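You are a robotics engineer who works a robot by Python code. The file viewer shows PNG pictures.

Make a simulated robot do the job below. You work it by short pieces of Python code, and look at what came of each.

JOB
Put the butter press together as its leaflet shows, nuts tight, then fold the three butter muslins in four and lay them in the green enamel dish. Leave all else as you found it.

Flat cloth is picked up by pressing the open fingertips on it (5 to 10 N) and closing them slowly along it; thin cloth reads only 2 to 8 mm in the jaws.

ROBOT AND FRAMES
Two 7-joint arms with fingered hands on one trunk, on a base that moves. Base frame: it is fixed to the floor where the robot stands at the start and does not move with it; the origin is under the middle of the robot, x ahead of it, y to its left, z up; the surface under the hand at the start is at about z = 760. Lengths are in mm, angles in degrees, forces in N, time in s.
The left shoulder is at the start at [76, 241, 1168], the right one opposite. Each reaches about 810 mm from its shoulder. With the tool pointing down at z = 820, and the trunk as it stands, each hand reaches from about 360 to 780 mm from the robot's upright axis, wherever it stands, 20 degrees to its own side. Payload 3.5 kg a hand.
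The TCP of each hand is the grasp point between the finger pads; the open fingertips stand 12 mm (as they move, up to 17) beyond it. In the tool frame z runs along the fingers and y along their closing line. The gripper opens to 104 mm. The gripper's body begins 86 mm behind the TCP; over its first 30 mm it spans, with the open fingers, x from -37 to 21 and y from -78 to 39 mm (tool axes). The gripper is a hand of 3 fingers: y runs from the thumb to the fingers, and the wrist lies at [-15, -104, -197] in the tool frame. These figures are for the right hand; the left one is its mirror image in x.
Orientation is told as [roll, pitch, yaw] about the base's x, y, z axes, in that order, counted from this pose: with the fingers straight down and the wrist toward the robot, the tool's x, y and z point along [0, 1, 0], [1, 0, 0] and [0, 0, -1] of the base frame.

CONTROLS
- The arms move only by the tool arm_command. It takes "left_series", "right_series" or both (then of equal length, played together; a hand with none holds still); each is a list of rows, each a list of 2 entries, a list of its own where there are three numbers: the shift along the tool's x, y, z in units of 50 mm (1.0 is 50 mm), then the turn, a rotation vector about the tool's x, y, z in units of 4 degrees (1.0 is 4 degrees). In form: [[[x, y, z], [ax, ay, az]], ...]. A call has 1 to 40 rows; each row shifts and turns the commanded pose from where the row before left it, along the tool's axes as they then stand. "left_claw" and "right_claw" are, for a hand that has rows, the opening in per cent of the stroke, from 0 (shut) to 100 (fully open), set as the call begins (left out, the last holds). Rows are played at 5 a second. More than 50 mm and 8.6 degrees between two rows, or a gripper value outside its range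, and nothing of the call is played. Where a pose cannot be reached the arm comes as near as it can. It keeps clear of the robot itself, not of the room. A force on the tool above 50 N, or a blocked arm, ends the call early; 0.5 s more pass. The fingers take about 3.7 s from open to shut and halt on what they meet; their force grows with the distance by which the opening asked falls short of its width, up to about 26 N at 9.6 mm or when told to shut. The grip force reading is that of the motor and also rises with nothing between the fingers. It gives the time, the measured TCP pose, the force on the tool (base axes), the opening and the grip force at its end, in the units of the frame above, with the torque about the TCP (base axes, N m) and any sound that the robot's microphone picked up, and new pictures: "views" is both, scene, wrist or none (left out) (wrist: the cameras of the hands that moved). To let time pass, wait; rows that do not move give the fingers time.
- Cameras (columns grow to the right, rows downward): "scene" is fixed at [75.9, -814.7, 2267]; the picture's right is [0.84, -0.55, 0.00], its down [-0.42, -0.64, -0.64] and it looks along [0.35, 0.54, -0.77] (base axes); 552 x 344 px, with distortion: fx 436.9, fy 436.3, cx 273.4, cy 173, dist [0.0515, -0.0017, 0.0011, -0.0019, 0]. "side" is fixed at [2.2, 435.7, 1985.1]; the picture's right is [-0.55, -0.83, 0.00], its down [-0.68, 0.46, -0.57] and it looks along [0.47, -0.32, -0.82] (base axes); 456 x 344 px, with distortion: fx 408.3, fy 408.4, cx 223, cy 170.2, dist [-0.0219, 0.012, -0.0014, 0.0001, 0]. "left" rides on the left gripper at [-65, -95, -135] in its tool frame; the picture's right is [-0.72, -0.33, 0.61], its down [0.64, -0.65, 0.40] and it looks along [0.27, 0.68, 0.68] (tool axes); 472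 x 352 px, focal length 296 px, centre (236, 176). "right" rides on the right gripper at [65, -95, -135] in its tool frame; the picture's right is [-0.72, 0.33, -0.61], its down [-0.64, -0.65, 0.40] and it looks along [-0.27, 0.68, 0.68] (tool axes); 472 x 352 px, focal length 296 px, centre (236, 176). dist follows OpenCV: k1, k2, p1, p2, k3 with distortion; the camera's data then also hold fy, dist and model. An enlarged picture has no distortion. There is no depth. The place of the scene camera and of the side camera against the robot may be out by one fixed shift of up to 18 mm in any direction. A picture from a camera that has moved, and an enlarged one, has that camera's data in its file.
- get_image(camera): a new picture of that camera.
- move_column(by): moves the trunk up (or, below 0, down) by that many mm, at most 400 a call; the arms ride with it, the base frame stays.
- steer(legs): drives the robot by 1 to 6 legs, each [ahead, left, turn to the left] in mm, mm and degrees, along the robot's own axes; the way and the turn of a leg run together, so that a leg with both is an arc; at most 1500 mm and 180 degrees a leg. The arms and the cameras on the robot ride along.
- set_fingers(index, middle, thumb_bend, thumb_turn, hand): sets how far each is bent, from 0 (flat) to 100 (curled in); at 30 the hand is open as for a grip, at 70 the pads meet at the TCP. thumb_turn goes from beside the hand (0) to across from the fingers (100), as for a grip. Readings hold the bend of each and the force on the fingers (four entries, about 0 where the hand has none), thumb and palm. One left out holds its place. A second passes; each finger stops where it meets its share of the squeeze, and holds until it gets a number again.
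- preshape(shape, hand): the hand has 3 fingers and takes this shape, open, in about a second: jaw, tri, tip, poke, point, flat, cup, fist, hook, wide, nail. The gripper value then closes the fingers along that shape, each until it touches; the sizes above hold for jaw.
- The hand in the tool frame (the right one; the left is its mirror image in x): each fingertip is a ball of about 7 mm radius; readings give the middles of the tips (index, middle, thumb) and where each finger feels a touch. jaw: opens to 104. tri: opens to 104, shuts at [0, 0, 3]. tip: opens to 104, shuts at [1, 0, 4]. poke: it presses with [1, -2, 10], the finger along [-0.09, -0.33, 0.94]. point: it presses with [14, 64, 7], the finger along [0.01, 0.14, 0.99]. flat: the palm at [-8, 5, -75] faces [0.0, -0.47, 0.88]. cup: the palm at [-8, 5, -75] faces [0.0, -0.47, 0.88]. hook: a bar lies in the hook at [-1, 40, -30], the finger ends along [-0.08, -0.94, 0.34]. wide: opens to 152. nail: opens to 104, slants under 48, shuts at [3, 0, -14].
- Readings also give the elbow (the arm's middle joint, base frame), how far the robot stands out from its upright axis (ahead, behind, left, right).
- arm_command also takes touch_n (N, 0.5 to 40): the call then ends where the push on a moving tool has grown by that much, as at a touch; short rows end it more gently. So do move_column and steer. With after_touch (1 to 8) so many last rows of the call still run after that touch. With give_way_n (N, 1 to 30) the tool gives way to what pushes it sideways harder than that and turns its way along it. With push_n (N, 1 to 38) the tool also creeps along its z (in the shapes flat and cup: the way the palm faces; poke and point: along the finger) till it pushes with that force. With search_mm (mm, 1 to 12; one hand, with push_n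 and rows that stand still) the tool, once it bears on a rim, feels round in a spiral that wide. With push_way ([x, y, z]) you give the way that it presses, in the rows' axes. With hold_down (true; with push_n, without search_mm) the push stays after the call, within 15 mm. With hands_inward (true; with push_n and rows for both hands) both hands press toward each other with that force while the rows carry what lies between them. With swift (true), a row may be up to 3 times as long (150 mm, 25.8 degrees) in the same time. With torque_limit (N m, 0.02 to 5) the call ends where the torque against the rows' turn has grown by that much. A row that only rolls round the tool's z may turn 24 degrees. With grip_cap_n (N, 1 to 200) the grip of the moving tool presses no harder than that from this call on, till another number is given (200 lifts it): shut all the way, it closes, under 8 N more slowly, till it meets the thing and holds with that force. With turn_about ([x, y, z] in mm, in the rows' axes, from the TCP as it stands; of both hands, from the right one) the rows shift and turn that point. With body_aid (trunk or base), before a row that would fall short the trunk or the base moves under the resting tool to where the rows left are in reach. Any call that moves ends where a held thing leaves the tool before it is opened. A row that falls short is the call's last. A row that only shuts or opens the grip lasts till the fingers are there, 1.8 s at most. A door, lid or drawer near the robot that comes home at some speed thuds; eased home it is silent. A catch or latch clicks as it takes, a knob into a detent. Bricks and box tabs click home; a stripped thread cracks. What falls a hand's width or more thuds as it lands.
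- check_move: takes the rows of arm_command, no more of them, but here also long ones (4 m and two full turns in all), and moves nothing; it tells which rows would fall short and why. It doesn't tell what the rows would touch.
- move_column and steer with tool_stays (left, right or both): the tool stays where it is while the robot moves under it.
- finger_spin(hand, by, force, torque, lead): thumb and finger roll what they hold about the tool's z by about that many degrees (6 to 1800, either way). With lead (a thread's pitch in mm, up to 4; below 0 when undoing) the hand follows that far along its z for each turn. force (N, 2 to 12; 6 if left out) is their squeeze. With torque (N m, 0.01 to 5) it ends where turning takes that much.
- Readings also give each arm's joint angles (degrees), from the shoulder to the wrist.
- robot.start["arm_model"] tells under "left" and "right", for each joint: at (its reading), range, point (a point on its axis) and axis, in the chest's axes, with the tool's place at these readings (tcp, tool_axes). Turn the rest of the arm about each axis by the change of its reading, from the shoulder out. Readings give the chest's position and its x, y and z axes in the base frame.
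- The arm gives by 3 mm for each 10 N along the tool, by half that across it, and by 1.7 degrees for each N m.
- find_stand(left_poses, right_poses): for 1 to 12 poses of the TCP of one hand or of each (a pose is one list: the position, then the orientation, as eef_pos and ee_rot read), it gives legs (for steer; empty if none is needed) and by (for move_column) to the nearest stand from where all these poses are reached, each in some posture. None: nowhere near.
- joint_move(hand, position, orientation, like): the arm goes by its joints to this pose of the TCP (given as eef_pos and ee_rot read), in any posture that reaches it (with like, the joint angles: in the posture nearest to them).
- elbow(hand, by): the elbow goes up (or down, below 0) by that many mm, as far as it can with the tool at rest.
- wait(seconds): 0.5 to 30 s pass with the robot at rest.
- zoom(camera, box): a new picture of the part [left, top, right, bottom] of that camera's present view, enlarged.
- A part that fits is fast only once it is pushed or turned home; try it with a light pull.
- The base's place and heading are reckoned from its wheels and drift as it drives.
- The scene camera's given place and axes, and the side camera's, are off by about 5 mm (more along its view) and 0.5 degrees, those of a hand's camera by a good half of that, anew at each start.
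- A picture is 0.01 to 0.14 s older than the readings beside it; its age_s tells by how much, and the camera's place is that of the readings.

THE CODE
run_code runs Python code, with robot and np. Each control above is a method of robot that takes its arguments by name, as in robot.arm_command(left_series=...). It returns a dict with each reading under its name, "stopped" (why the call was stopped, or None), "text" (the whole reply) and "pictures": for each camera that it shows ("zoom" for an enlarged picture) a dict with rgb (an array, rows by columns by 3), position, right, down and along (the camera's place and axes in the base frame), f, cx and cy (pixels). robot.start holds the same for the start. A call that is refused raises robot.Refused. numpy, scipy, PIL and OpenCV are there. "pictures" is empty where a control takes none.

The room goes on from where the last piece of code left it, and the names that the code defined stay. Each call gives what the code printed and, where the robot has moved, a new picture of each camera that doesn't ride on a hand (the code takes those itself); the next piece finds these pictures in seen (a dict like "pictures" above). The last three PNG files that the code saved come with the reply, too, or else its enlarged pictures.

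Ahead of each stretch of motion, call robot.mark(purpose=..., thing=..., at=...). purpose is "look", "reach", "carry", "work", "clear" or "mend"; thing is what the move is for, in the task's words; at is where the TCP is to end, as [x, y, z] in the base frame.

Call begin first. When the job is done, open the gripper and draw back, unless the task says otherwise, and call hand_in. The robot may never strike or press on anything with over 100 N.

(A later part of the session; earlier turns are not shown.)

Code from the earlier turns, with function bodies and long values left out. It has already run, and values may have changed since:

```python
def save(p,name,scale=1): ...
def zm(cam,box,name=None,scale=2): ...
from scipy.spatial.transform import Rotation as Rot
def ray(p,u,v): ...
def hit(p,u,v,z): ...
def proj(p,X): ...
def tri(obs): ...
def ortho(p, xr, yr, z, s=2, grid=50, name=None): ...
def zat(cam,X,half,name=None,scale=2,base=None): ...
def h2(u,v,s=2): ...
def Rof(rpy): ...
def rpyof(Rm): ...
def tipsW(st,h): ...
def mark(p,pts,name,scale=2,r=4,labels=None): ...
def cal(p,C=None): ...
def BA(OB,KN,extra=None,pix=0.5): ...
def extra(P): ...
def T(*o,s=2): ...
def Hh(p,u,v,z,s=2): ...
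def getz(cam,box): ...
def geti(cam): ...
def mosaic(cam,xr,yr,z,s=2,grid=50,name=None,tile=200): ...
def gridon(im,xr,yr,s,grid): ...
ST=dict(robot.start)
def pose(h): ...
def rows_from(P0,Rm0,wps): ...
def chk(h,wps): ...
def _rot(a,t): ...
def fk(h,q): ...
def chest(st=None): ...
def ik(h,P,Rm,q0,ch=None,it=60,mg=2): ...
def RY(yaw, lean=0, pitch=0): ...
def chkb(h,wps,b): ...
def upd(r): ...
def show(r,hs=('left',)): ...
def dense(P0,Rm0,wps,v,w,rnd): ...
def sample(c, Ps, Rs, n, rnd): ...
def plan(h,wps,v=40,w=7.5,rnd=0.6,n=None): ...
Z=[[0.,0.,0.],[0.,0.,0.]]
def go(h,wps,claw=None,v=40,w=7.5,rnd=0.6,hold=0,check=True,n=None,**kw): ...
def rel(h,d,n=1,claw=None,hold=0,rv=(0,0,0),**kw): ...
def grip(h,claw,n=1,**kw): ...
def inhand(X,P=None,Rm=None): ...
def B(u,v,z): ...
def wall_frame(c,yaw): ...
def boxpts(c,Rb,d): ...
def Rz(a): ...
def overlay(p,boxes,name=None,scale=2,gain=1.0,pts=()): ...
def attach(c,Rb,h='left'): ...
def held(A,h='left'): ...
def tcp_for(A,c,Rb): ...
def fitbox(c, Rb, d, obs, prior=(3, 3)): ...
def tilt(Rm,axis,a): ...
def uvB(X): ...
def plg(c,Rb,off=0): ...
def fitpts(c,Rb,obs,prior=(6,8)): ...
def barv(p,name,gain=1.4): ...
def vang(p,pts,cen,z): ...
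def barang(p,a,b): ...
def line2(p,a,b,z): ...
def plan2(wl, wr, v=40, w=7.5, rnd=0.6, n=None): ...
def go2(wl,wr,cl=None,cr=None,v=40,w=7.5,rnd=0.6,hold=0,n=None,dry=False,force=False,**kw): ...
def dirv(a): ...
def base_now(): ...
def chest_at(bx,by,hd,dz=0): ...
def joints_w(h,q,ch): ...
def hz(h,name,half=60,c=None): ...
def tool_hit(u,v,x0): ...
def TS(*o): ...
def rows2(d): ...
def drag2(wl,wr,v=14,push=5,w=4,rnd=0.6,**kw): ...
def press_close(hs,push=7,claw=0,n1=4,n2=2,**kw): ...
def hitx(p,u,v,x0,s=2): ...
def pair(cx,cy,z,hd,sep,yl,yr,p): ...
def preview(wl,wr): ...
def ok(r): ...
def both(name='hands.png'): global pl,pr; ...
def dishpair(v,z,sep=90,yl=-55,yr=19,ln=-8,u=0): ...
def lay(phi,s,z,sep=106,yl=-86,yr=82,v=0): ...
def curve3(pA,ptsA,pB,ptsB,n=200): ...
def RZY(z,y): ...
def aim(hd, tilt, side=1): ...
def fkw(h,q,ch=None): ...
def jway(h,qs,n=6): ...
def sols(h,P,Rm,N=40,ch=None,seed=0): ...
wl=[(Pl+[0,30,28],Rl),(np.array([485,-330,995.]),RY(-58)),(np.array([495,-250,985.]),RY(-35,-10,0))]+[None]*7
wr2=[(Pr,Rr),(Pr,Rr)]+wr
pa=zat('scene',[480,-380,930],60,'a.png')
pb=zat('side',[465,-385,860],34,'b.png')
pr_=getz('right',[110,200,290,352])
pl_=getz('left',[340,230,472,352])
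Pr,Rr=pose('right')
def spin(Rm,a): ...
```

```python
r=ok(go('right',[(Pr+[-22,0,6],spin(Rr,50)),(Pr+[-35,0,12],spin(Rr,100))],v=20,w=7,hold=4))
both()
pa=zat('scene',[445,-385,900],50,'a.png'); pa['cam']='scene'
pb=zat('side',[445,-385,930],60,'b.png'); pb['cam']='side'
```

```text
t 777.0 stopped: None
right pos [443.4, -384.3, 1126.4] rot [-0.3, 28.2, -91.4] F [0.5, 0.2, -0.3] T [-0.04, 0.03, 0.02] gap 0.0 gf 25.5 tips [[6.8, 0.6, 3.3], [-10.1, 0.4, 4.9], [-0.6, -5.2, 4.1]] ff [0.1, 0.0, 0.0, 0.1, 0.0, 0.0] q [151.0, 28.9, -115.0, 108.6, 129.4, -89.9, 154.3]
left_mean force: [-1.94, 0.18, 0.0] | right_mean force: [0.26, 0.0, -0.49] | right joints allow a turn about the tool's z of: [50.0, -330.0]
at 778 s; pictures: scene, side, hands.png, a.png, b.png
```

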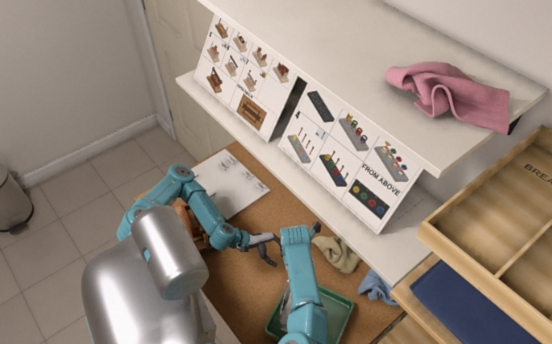

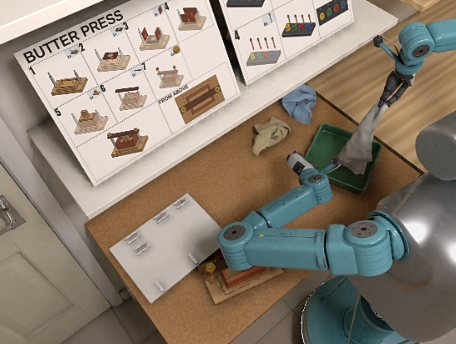

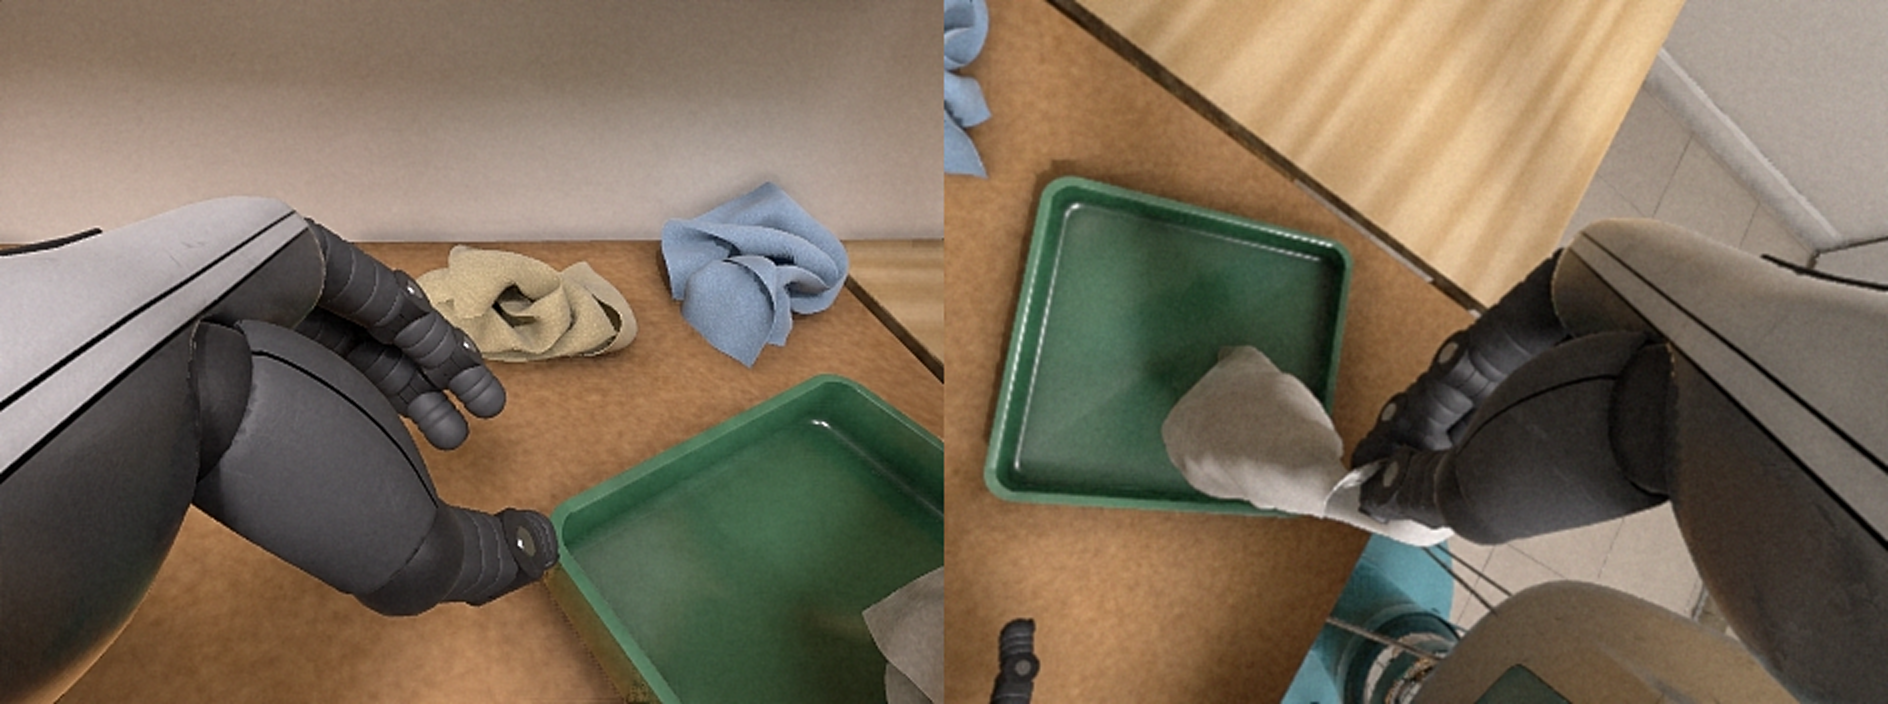

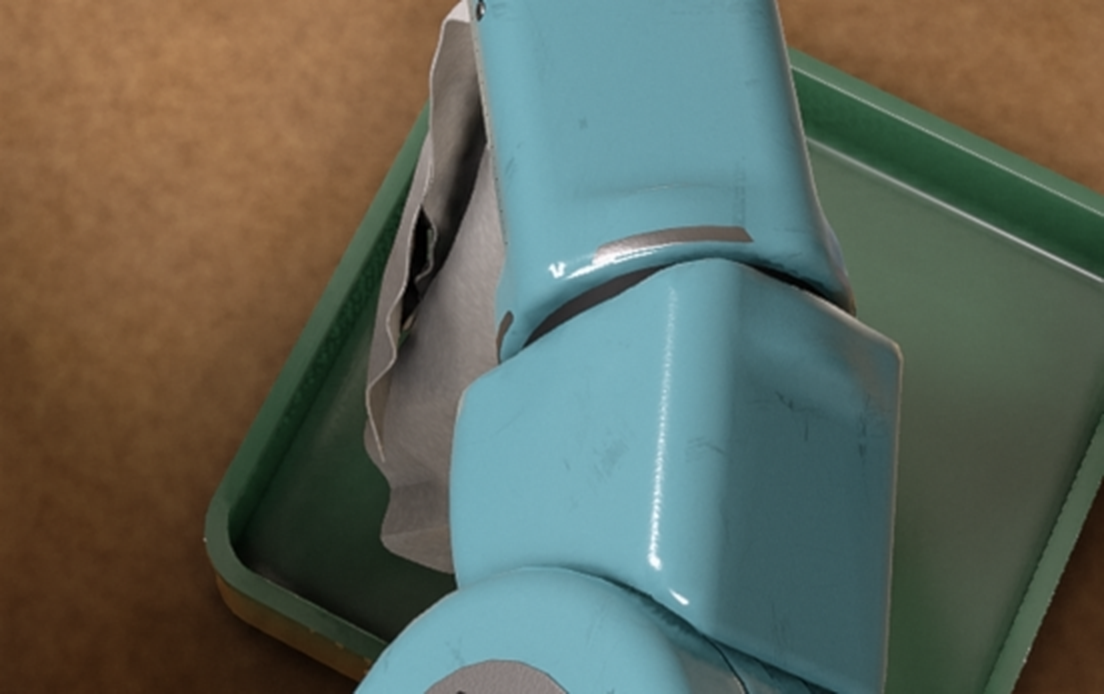

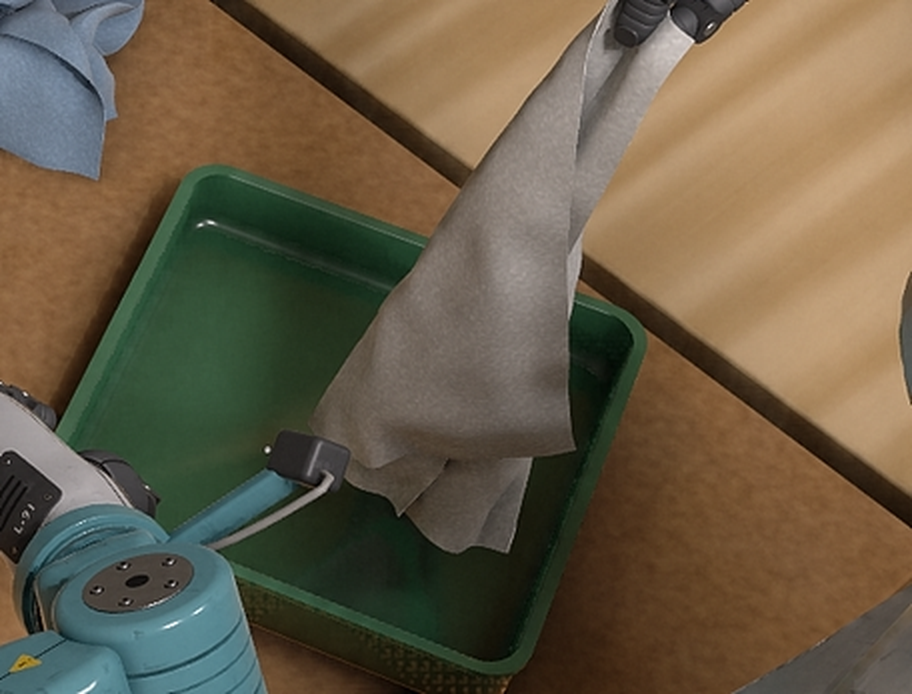

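```python
print('c',TS((pa,383,461),(pb,577,450)))
print('e1'); curve3(pa,[(372,425),(367,390),(395,360),(400,320),(412,240),(430,170),(432,80)],pb,[(577,450),(568,400),(569,320),(568,250),(577,150),(585,60),(605,15)])
pr_=hz('right','c.png',90,c=[440,-370,860]); 
print('bottom edge, on the plane of the flap:')
pb2=zat('side',[430,-380,850],30,'b.png'); pb2['cam']='side'
pa2=zat('scene',[430,-380,850],20,'a.png'); pa2['cam']='scene'
```

```text
c (array([ 391.2, -390.4,  902.3]), array([0., 0.]))
e1
(372, 425) -> [575. 439.] [ 391.4 -384.   915. ] 0.1
(367, 390) -> [572. 424.] [ 393.1 -378.9  927.7] 0.0
(395, 360) -> [568. 393.] [ 401.5 -379.9  939.5] 0.2
(400, 320) -> [568. 367.] [ 405.  -376.7  956.4] 0.1
(412, 240) -> [569. 311.] [ 412.3 -370.8  989.7] 0.0
(430, 170) -> [568. 260.] [ 420.2 -366.7 1017.4] 0.2
(432, 80) -> [572. 201.] [ 425.2 -359.1 1054. ] 0.0
bottom edge, on the plane of the flap:
at 778 s; pictures: c.png, b.png, a.png
```

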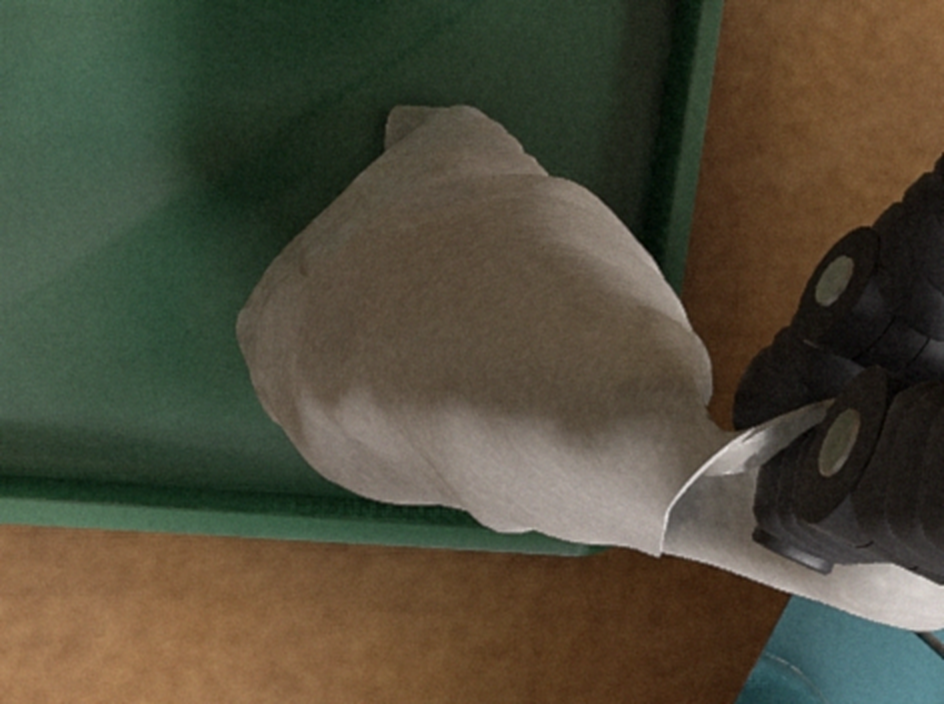

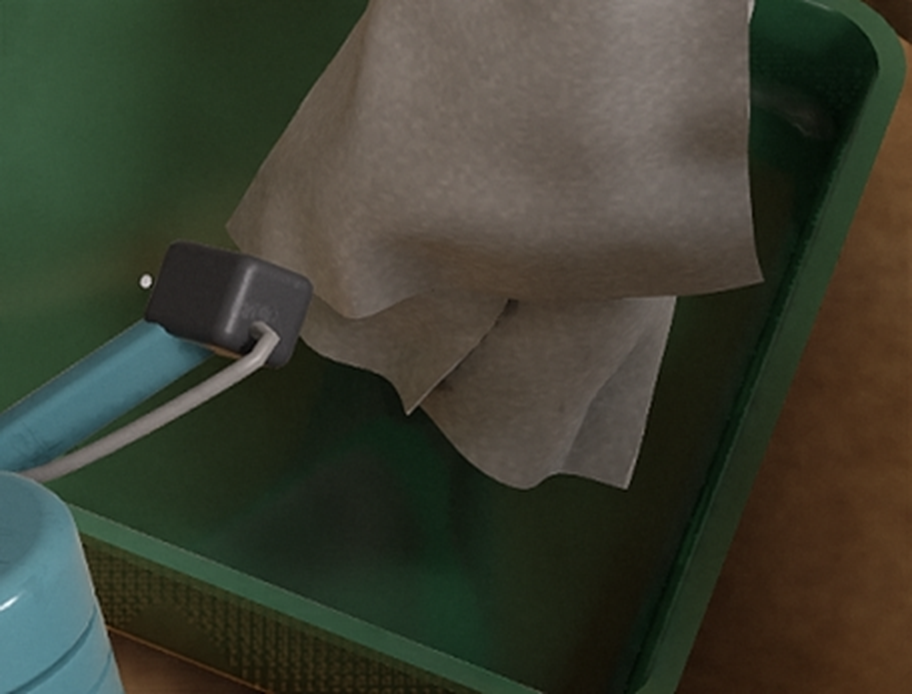

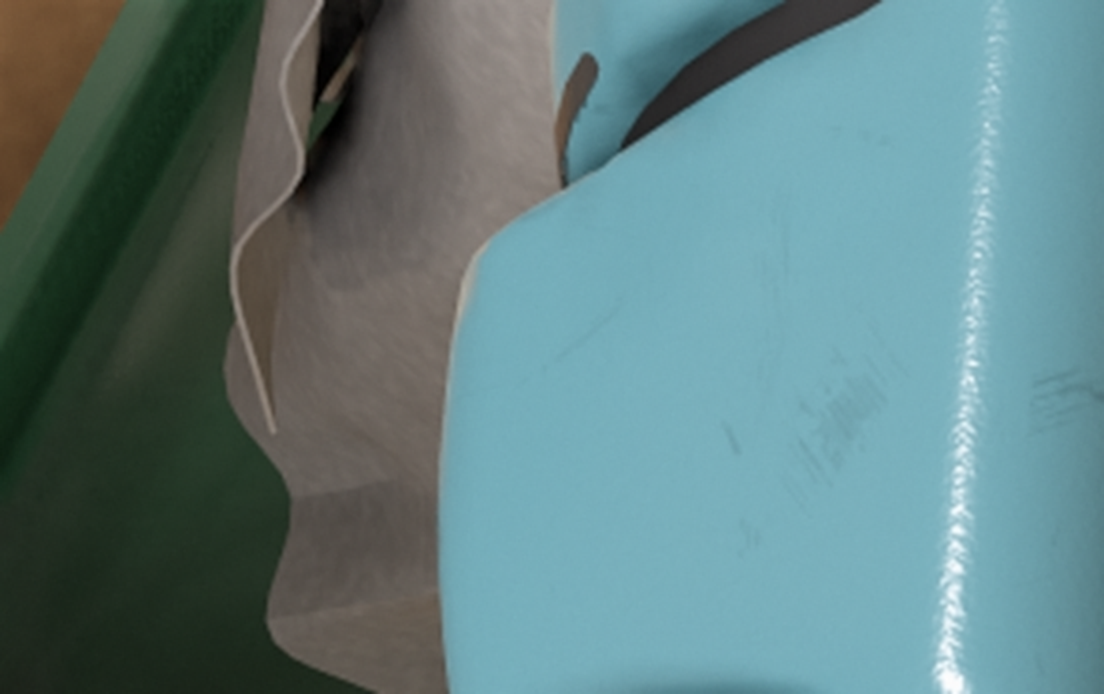

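```python
Pr,Rr=pose('right')
W=[(Pr+[4*k,3*k,3*k],spin(Rr,-38*k)) for k in range(1,6)]
for P_,R_ in W: print('wrist',(P_+R_@[-15,-104,-197]).round(),'cam',(P_+R_@[65,-95,-135]).round(),'knuckle',(P_+R_@[0,60,-100]).round())
def rollrows(h,P1,ang,n):
    P,Rm=pose(h); t=np.linspace(0,1,n+1)[1:]; s=t-np.sin(2*np.pi*t)/(2*np.pi)*0.6
    return rows_from(P,Rm,[(P+(np.array(P1)-P)*k,spin(Rm,ang*k)) for k in s])
r=ok(go('right',W,v=20,w=8.2,hold=4))
both()
pa=zat('scene',[470,-370,900],50,'a.png'); pa['cam']='scene'
pb=zat('side',[470,-370,930],60,'b.png'); pb['cam']='side'
```

```text
wrist [ 372. -409. 1338.] cam [ 442. -344. 1303.] knuckle [ 483. -471. 1195.]
wrist [ 346. -460. 1312.] cam [ 376. -365. 1292.] knuckle [ 509. -440. 1213.]
wrist [ 364. -516. 1283.] cam [ 342. -418. 1265.] knuckle [ 510. -402. 1235.]
wrist [ 420. -552. 1265.] cam [ 355. -481. 1233.] knuckle [ 488. -373. 1251.]
wrist [ 493. -551. 1268.] cam [ 413. -524. 1211.] knuckle [ 454. -364. 1257.]
t 783.6 stopped: None
right pos [463.3, -369.3, 1142.2] rot [-4.9, -27.8, 99.4] F [0.6, -0.2, -0.2] T [0.01, 0.06, 0.03] gap 0.0 gf 26.0 tips [[7.2, 0.1, 3.2], [-9.9, 1.9, 5.0], [-2.4, -3.3, 3.5]] ff [0.1, 0.0, 0.0, 0.0, 0.0, 0.1] q [107.8, 54.8, -80.3, 104.2, 148.8, -61.0, -59.3]
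left_mean force: [-1.15, 0.13, -0.28] | right_mean force: [0.42, -0.26, -0.32] | right joints allow a turn about the tool's z of: [240.0, -130.0]
at 785 s; pictures: scene, side, hands.png, a.png, b.png
```

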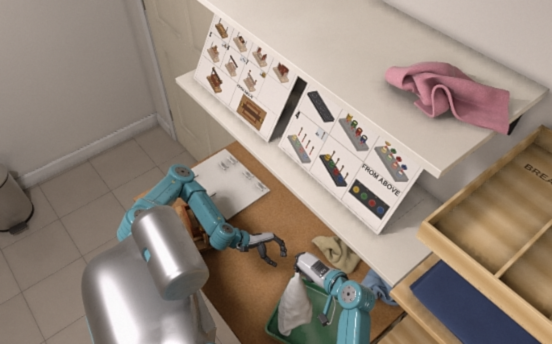

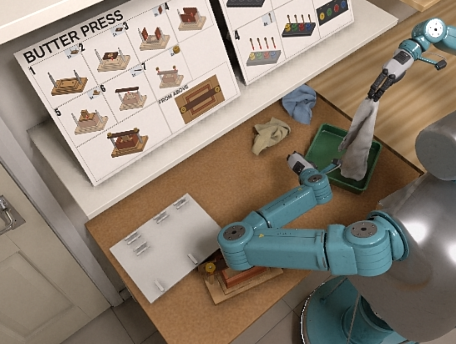

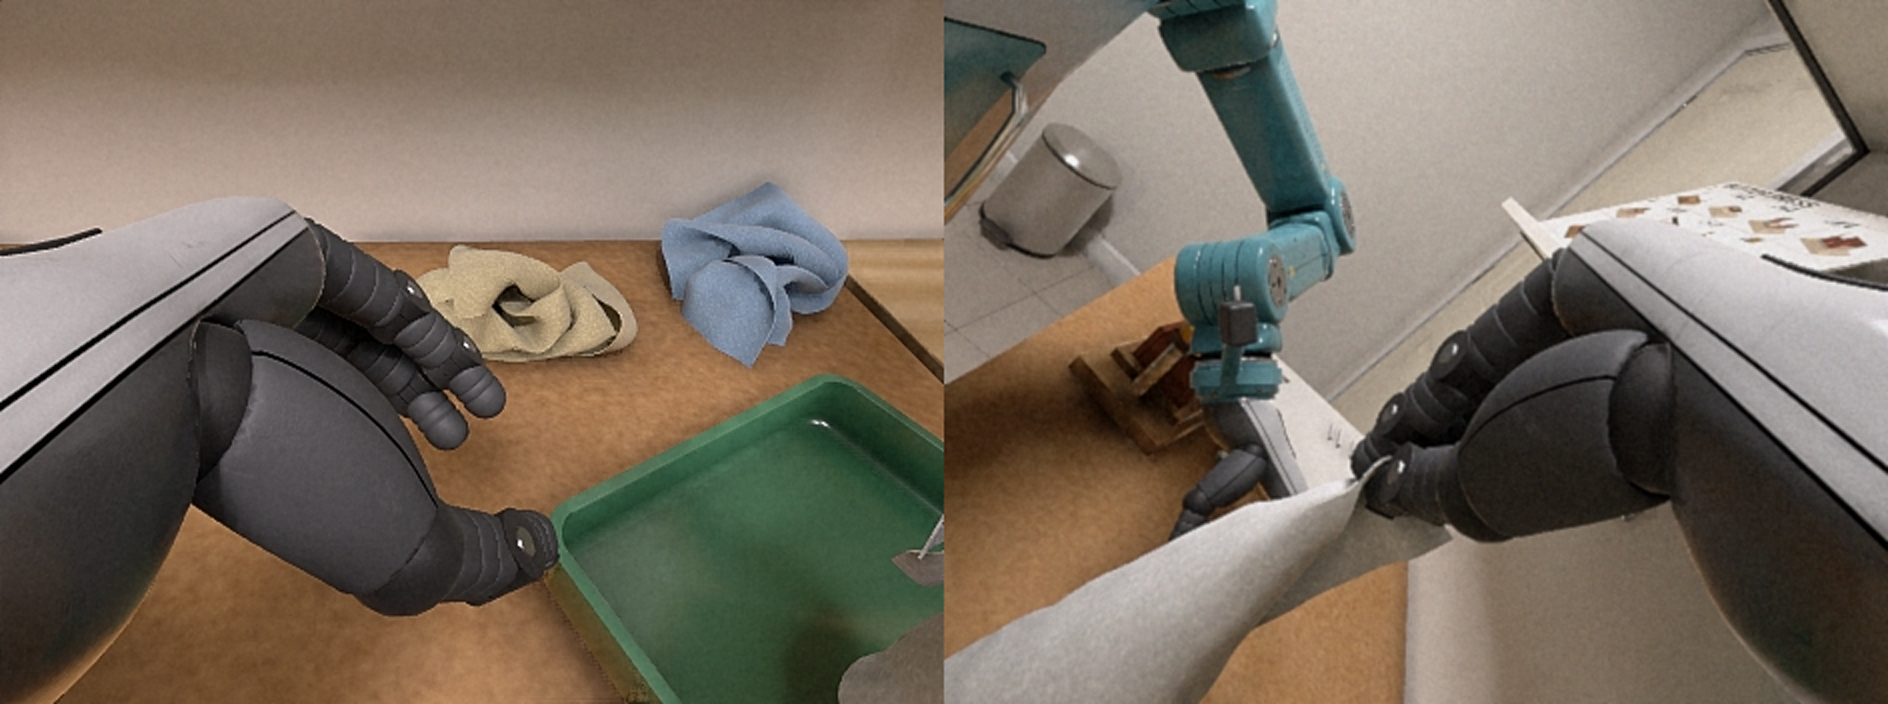

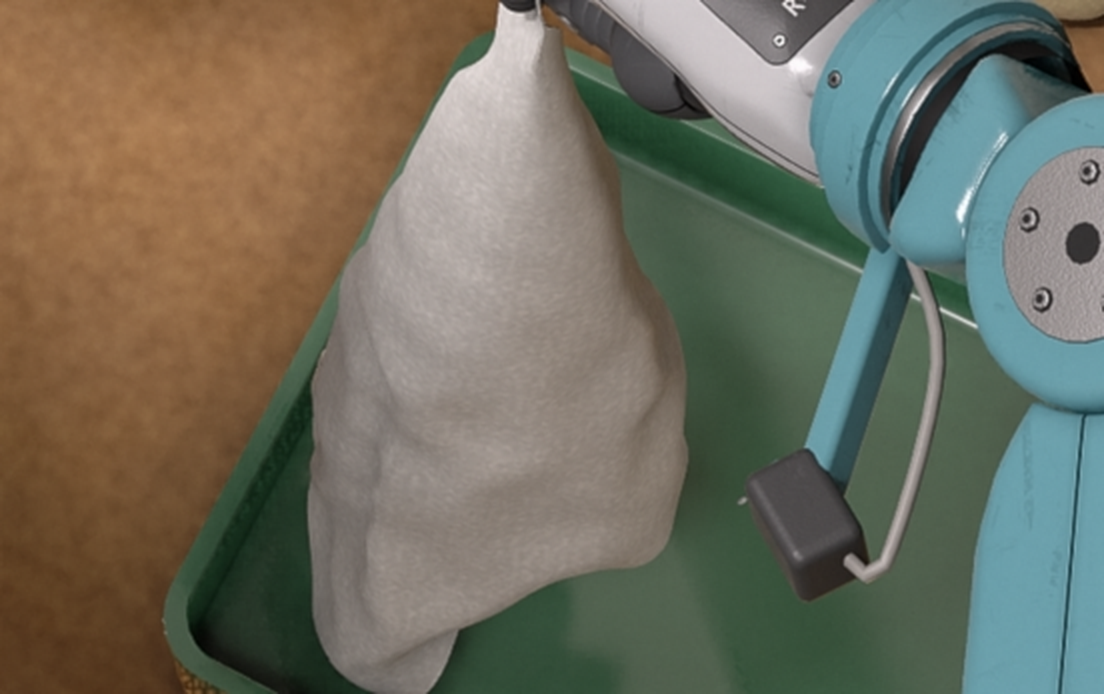

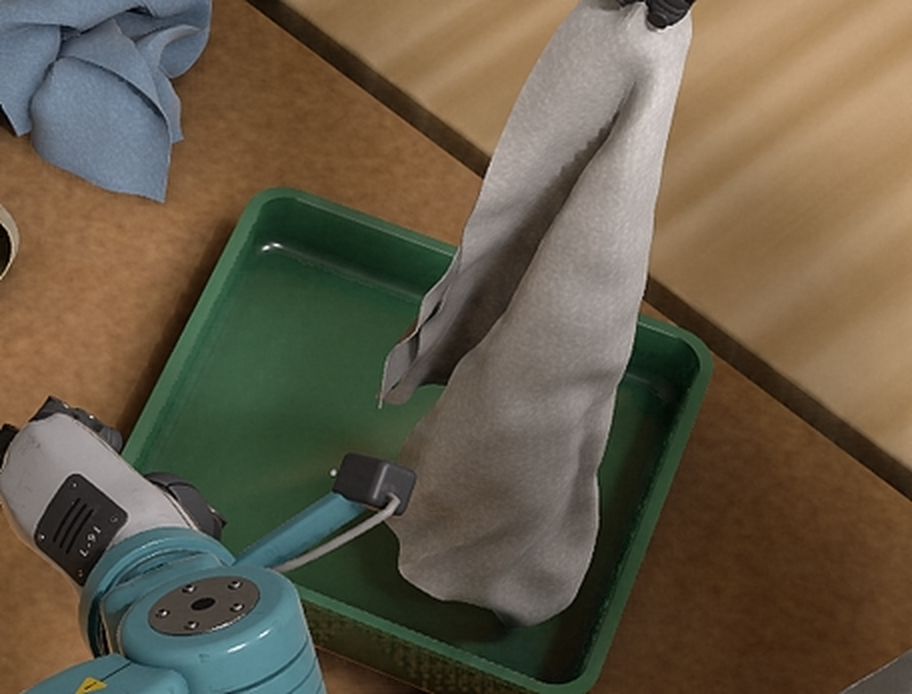

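```python
pb=zat('side',[490,-345,915],22,'b.png'); pb['cam']='side'
pl_=getz('left',[412,230,472,310]); pl_['cam']='left'; save(pl_,'c.png',2)
pb3=zat('side',[475,-365,1060],36,'a.png'); pb3['cam']='side'
```

```text
at 785 s; pictures: b.png, c.png, a.png
```

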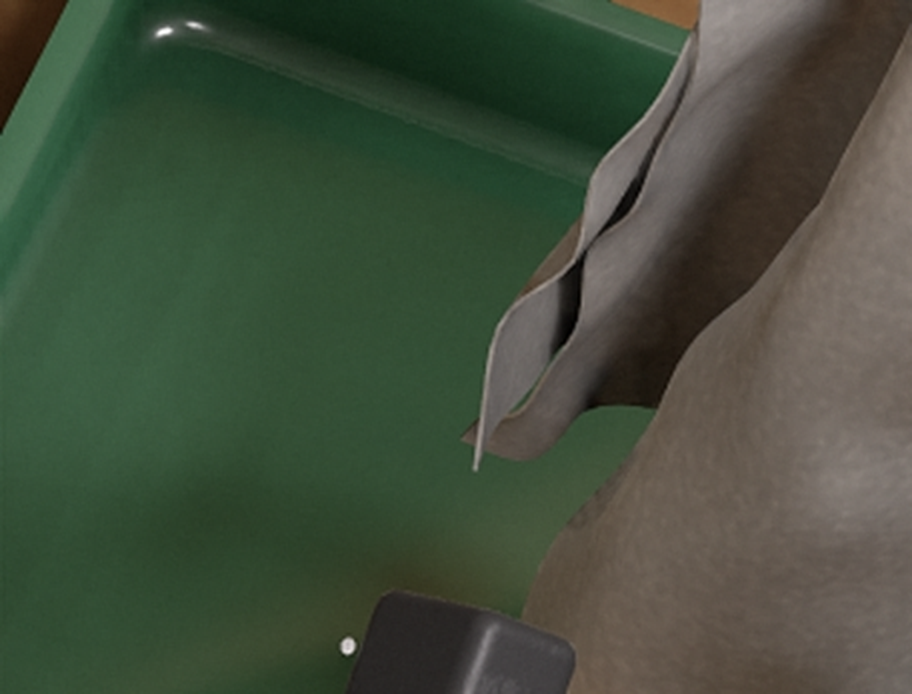

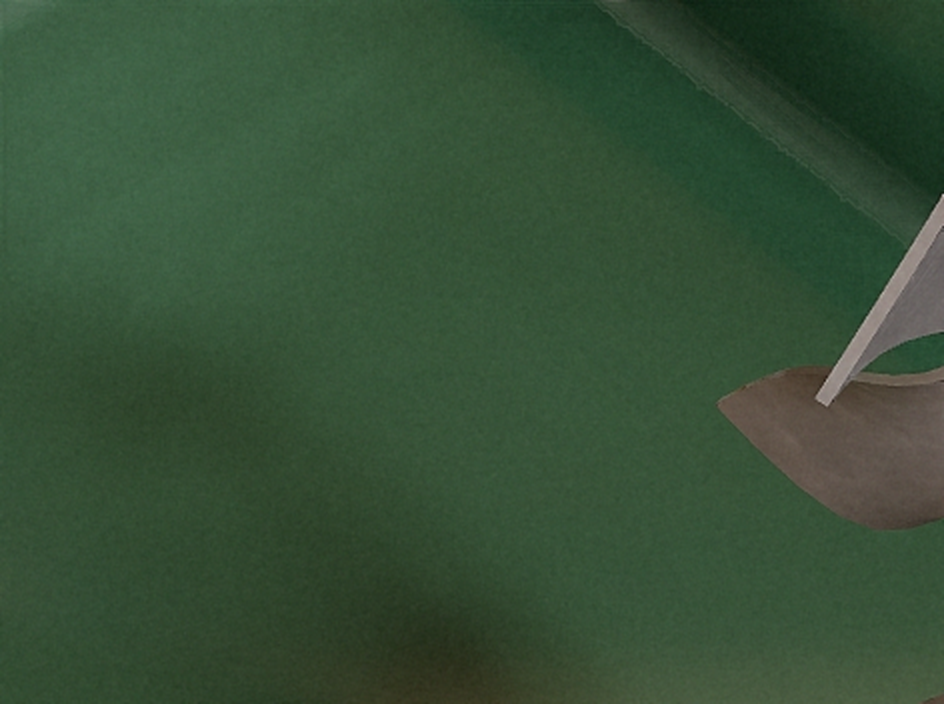

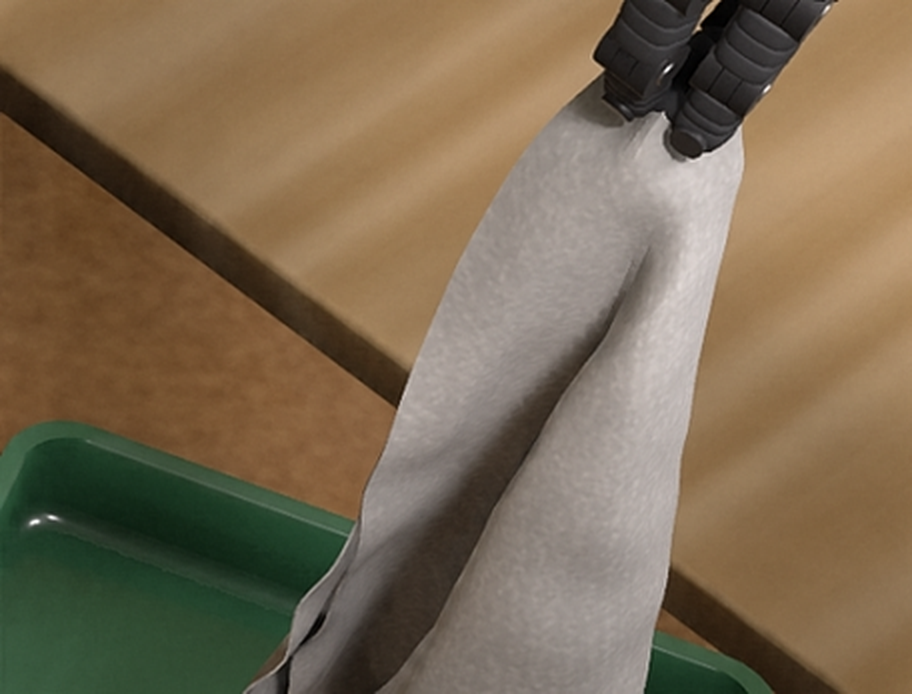

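```python
print('outer',TS((pb,476,470),(pl_,822,402)))
print('inner',TS((pb,462,438),(pl_,718,405)))
curve3(pl_,[(860,340),(900,270),(940,205)],pb,[(476,470),(484,410),(488,360),(500,320),(530,295)])
curve3(pl_,[(790,368),(860,378),(940,378)],pb,[(462,438),(475,422),(505,418),(530,395),(550,360),(575,320)])
```

```text
outer (array([ 482.1, -323.4,  897.8]), array([0.2, 0.2]))
inner (array([ 509.6, -360.5,  849.3]), array([0.3, 0.3]))
(860, 340) -> [481. 431.] [ 489.  -332.3  894. ] 0.0
(900, 270) -> [485. 397.] [ 492.3 -335.2  897.2] 0.0
(940, 205) -> [487. 372.] [ 493.  -334.2  903.7] 0.0
(790, 368) -> [473. 424.] [ 502.1 -350.6  868.4] 0.0
(860, 378) -> [497. 419.] [ 498.6 -351.3  873. ] 0.0
(940, 378) -> [527. 397.] [ 500.4 -360.6  870.2] 0.0
at 785 s; pictures: none, as the robot has not moved
```

```python
Rg=aim(-68,55,-1); G=np.array([489,-333,912.]); pre=G-Rg[:,2]*48
preview([(pre,Rg),(G,Rg)],None)
robot.mark(purpose='mend',thing='grey butter muslin',at=G.tolist())
r=ok(go('left',[(pre+[8,25,0],aim(-69,52,-1)),(pre,Rg)],claw=24,v=20))
pl_=hz('left','c.png',120,c=[490,-335,905])
pb=zat('side',[490,-335,915],26,'b.png'); pb['cam']='side'
```

```text
left [ 474. -297.  940.] [ 63.  28. -86. 136.  -5. -89. 142.] 0.0 0.0 [[370.0, 92.0, 993.0], [314.0, -178.0, 1040.0]]
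left [ 489. -333.  912.] [ 61.  21. -88. 126.  -7. -85. 143.] 0.0 0.0 [[373.0, 60.0, 981.0], [328.0, -214.0, 1013.0]]
t 787.3 stopped: None
left pos [474.6, -296.5, 939.5] rot [-54.7, 0.1, 22.0] F [-1.5, 0.9, -0.1] T [-0.04, -0.14, 0.05] gap 23.2 gf 0.0 tips [[-5.9, 18.4, 4.2], [10.9, 18.1, 4.0], [-0.1, -20.2, 4.0]] ff [0.0, 0.1, 0.0, 0.1, 0.0, 0.1] q [62.4, 27.6, -85.9, 136.0, -4.3, -88.6, 141.2]
left joints allow a turn about the tool's z of: [220.0, -60.0]
at 787 s; pictures: scene, side, c.png, b.png
```

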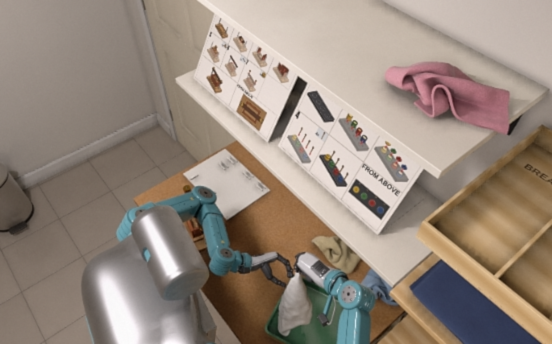

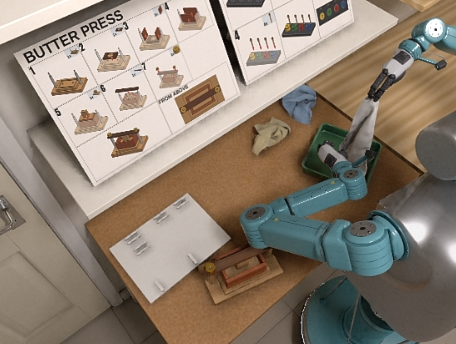

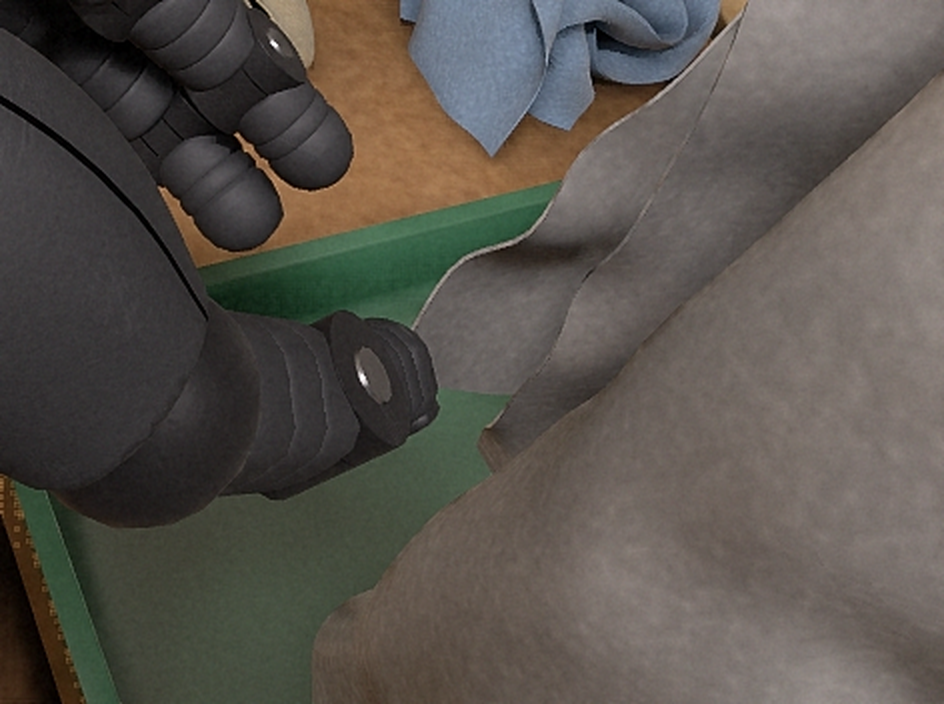

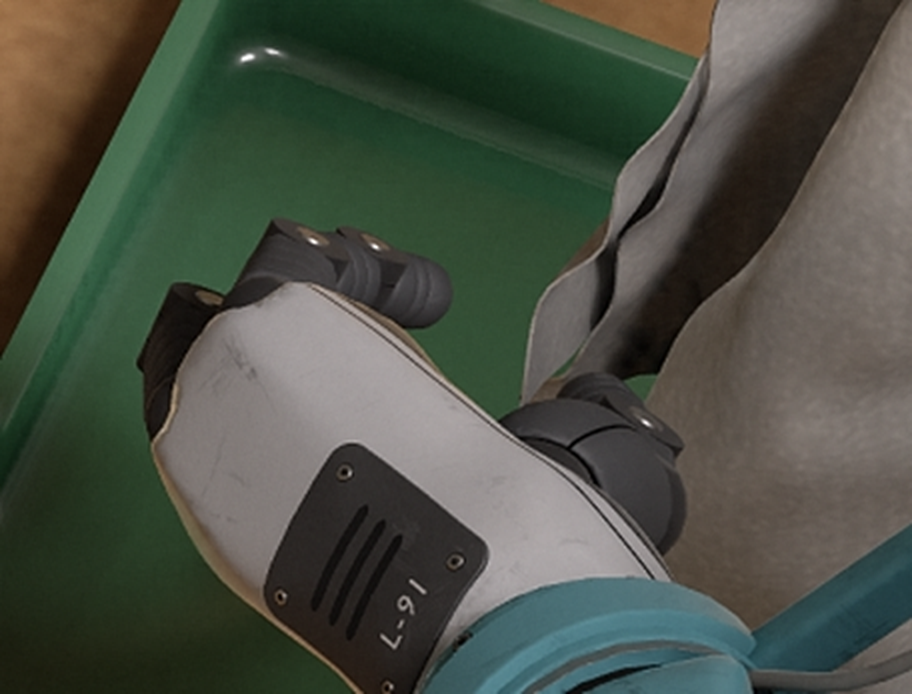

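```python
print(ST['left_elbow'])
print('outer'); curve3(pl_,[(417,325),(445,275),(470,255),(520,238),(550,205),(580,152)],pb,[(523,410),(527,380),(533,320),(545,293),(590,258),(610,235),(617,185),(640,150),(680,100)])
print('inner'); curve3(pl_,[(500,415),(545,360),(572,305),(590,272),(625,238),(665,175)],pb,[(540,392),(575,360),(603,320),(613,270),(622,238),(655,205),(675,160),(700,90)])
c=cal(pl_); print(proj(c,np.array([482.1,-323.4,897.8]))*2)
Pl,Rl=pose('left')
for R_ in (Rg,aim(-68,45,-1),aim(-75,45,-1)):
    q,e,er,el=ik('left',G,R_,ST['left_joint angles']); print(q.round(),el.round())
```

```text
[370.0, 92.0, 993.0]
outer
(417, 325) -> [528. 368.] [ 480.  -318.6  922. ] 0.0
(445, 275) -> [533. 321.] [ 483.9 -320.7  930.7] 0.0
(470, 255) -> [544. 296.] [ 485.4 -323.5  934.7] 0.0
(520, 238) -> [583. 263.] [ 483.1 -328.5  943.1] 0.1
(550, 205) -> [608. 237.] [ 480.2 -328.6  954. ] 0.0
(580, 152) -> [616. 194.] [ 482.7 -329.9  963. ] 0.0
inner
(500, 415) -> [557. 377.] [ 490.9 -346.9  887.2] 0.1
(545, 360) -> [603. 319.] [ 484.6 -344.6  913.5] 0.0
(572, 305) -> [613. 271.] [ 486.2 -344.2  926.8] 0.0
(590, 272) -> [621. 242.] [ 486.8 -344.2  934.8] 0.0
(625, 238) -> [648. 212.] [ 483.8 -344.2  946.9] 0.0
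(665, 175) -> [672. 168.] [ 481.6 -342.7  963. ] 0.0
[399.9 401.6]
[ 61.  21. -88. 126.  -7. -85. 143.] [371.  60. 980.]
[ 65.  17. -86. 125.   4. -93. 136.] [388.  38. 996.]
[ 67.  22. -86. 125.   7. -84. 133.] [ 391.   60. 1007.]
at 787 s; pictures: none, as the robot has not moved
```

```python
r=upd(robot.elbow(hand='left',by=35)); print(r['left_elbow'],r['left_joint angles'])
Rg=aim(-74,53,-1); G=np.array([483.3,-326.8,914.])
r=ok(go('left',[(G-Rg[:,2]*18,Rg),(G,Rg)],v=12)); print(r['left_elbow'])
pl_=hz('left','a.png',100)
r=upd(robot.arm_command(left_series=[Z]*3,left_claw=0.)); show(r,('left',))
pl_=hz('left','c.png',100)
```

```text
[391.0, 91.0, 1027.0] [71.3, 27.7, -94.2, 135.9, -1.9, -89.0, 149.7]
t 789.7 stopped: None
left pos [482.9, -327.5, 914.1] rot [-53.1, 0.0, 16.2] F [-1.0, 0.6, -0.6] T [-0.06, -0.15, 0.03] gap 23.2 gf 0.1 tips [[-5.9, 18.4, 4.2], [10.9, 18.1, 4.0], [-0.1, -20.2, 4.0]] ff [0.0, 0.1, 0.0, 0.1, 0.0, 0.0] q [71.6, 25.0, -95.9, 128.0, -1.0, -79.3, 147.4]
left joints allow a turn about the tool's z of: [210.0, -80.0]
[395.0, 77.0, 1026.0]
t 792.3 stopped: None
left pos [482.9, -327.3, 914.1] rot [-53.1, -0.1, 16.2] F [-1.3, 0.4, -0.6] T [-0.05, -0.18, 0.07] gap 0.0 gf 25.6 tips [[-7.3, -0.6, 2.2], [9.9, 0.8, 3.6], [1.6, -3.0, 2.4]] ff [0.1, 0.0, 0.1, 0.0, 0.1, 0.0] q [71.6, 25.0, -95.9, 128.0, -1.1, -79.3, 147.4]
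left_mean force: [-1.1, 0.58, -0.68] | right_mean force: [0.53, -0.44, -0.2] | left joints allow a turn about the tool's z of: [210.0, -80.0]
at 793 s; pictures: scene, side, a.png, c.png
```

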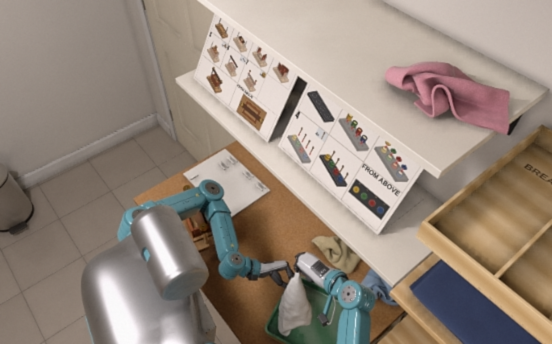

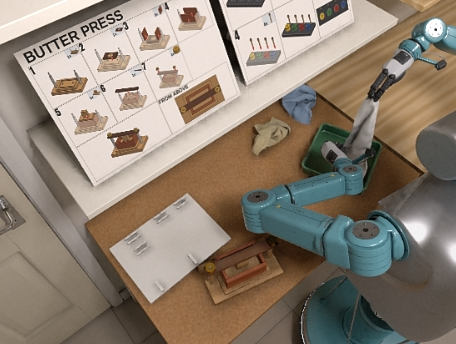

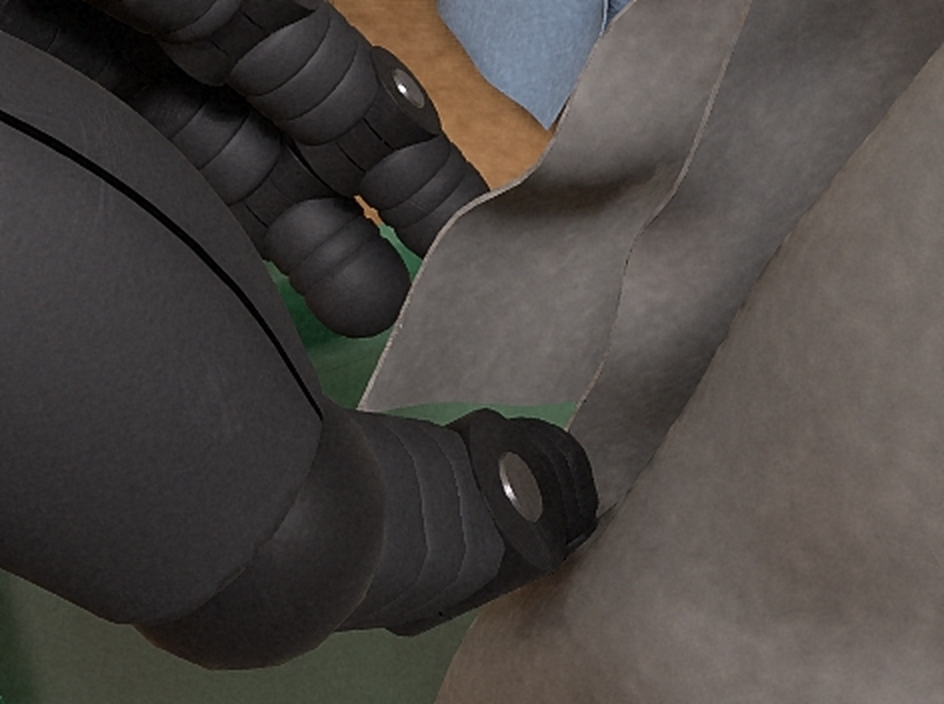

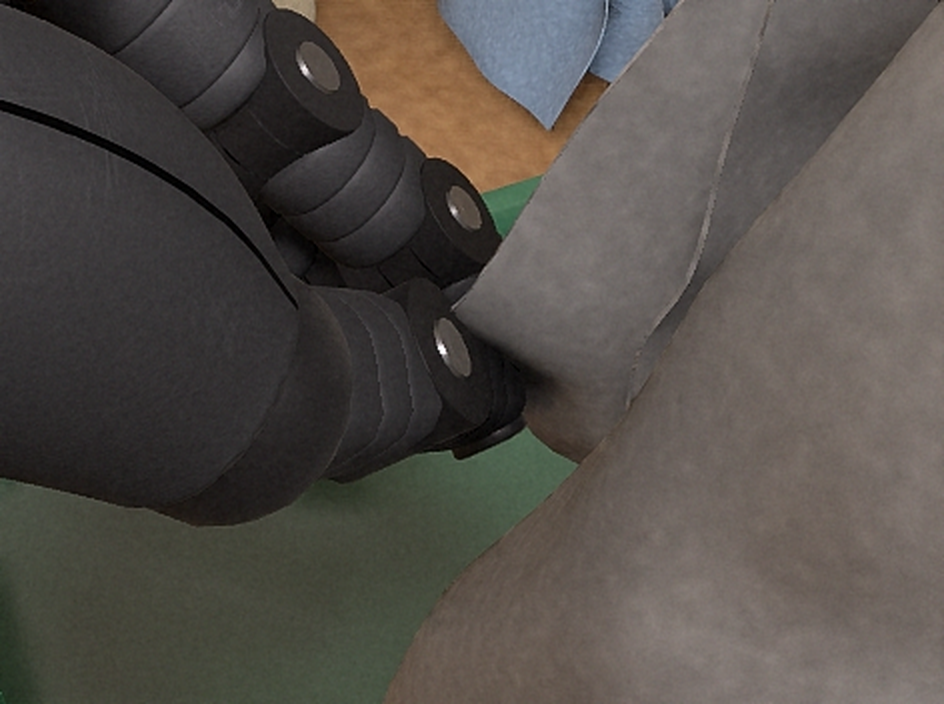

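```python
def tiltR(yaw,t,hd=0):
    # tool at that yaw, then tilted by t so that the fingers point toward heading hd
    return Rot.from_rotvec(-np.radians(t)*dirv(hd+90)).as_matrix()@RY(yaw)
print(tiltR(0,30).round(2),RY(0,0,30).round(2))
Pl,Rl=pose('left'); Pr,Rr=pose('right')
wl=[(np.array([482,-290,945.]),tiltR(-10,42,-65)),(np.array([478,-245,1010.]),tiltR(-55,28,-40)),(np.array([475,-230,1070.]),tiltR(-100,25,0))]
wr=[(np.array([464,-385,1135.]),tiltR(102,26,80)),(np.array([470,-430,1105.]),tiltR(108,22,45)),(np.array([475,-465,1070.]),tiltR(112,25,0))]
preview(wl,wr); r=go2(wl,wr,v=18,dry=True)
```

```text
[[ 0.   0.9  0.5]
 [ 1.   0.  -0. ]
 [-0.   0.5 -0.9]] [[ 0.   0.9  0.5]
 [ 1.   0.   0. ]
 [ 0.   0.5 -0.9]]
left [ 482. -290.  945.] [  85.   32. -105.  136.   -5.  -76.  127.] 0.1 0.0 [[405.0, 113.0, 1086.0], [334.0, -154.0, 1043.0]]
left [ 478. -245. 1010.] [ 120.   43. -118.  141.   16.  -44.   85.] 0.0 0.0 [[375.0, 165.0, 1233.0], [368.0, -99.0, 1139.0]]
left [ 475. -230. 1070.] [ 166.   17. -145.  124.   -4.   13.  100.] 0.0 0.0 [[282.0, 54.0, 1421.0], [422.0, -130.0, 1263.0]]
right [ 464. -385. 1135.] [108.  56. -80. 105. 146. -64. -64.] 0.0 0.0 [[283.0, -735.0, 1195.0], [487.0, -560.0, 1272.0]]
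right [ 470. -430. 1105.] [110.  61. -81. 109. 135. -68. -71.] 0.1 0.0 [[261.0, -749.0, 1197.0], [466.0, -575.0, 1275.0]]
right [ 475. -465. 1070.] [114.  63. -86. 117. 119. -70. -68.] 0.0 0.0 [[252.0, -753.0, 1206.0], [440.0, -556.0, 1271.0]]
ok 21 rows
at 793 s; pictures: scene, side
```

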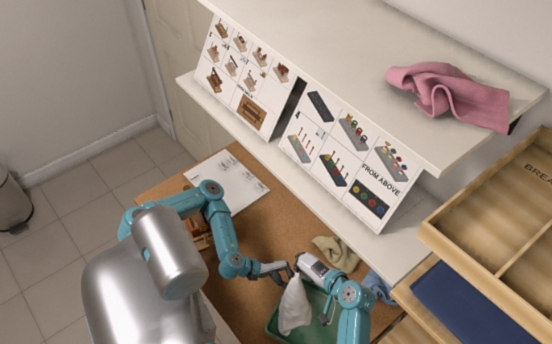

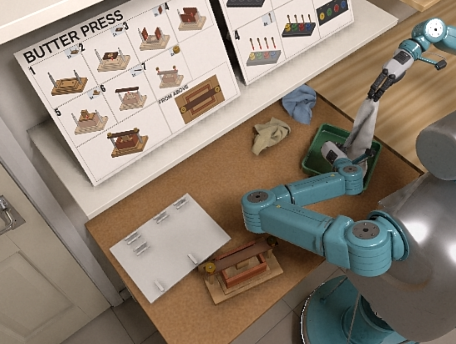

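```python
qt,e,er,el=ik('left',*wl[-1],[100,30,-80,125,80,-60,0]); print(qt.round(),e,el.round())
wl2=jway('left',[qt],n=6)
qr,e,er,el=ik('right',*wr[-1],ST['right_joint angles']); wr2=jway('right',[qr],n=6)
for a,b in zip(wl2,wr2): print(a[0].round(),a[1][:,2].round(2),a[1][:,1].round(2),b[0].round(),np.linalg.norm(a[0]-b[0]).round())
r=go2(wl2,wr2,v=18,dry=True)
```

```text
[107.  39. -77. 124.  89. -65. -15.] 0.00029040613586822953 [ 398.  142. 1200.]
[ 493. -307.  911.] [ 0.1 -0.6 -0.8] [1.  0.  0.1] [ 463. -383. 1126.] 230.0
[ 497. -283.  921.] [ 0.1 -0.3 -0.9] [ 0.9 -0.3  0.2] [ 464. -397. 1111.] 224.0
[ 496. -261.  944.] [ 0.1 -0.1 -1. ] [ 0.8 -0.6  0.1] [ 466. -413. 1098.] 218.0
[ 493. -243.  978.] [ 0.1  0.1 -1. ] [ 0.6 -0.8  0. ] [ 468. -430. 1087.] 217.0
[ 486. -233. 1021.] [ 0.3  0.1 -1. ] [ 0.2 -1.  -0. ] [ 471. -447. 1077.] 222.0
[ 475. -230. 1070.] [ 0.4 -0.  -0.9] [-0.2 -1.  -0.1] [ 475. -465. 1070.] 235.0
ok 22 rows
at 793 s; pictures: scene, side
```

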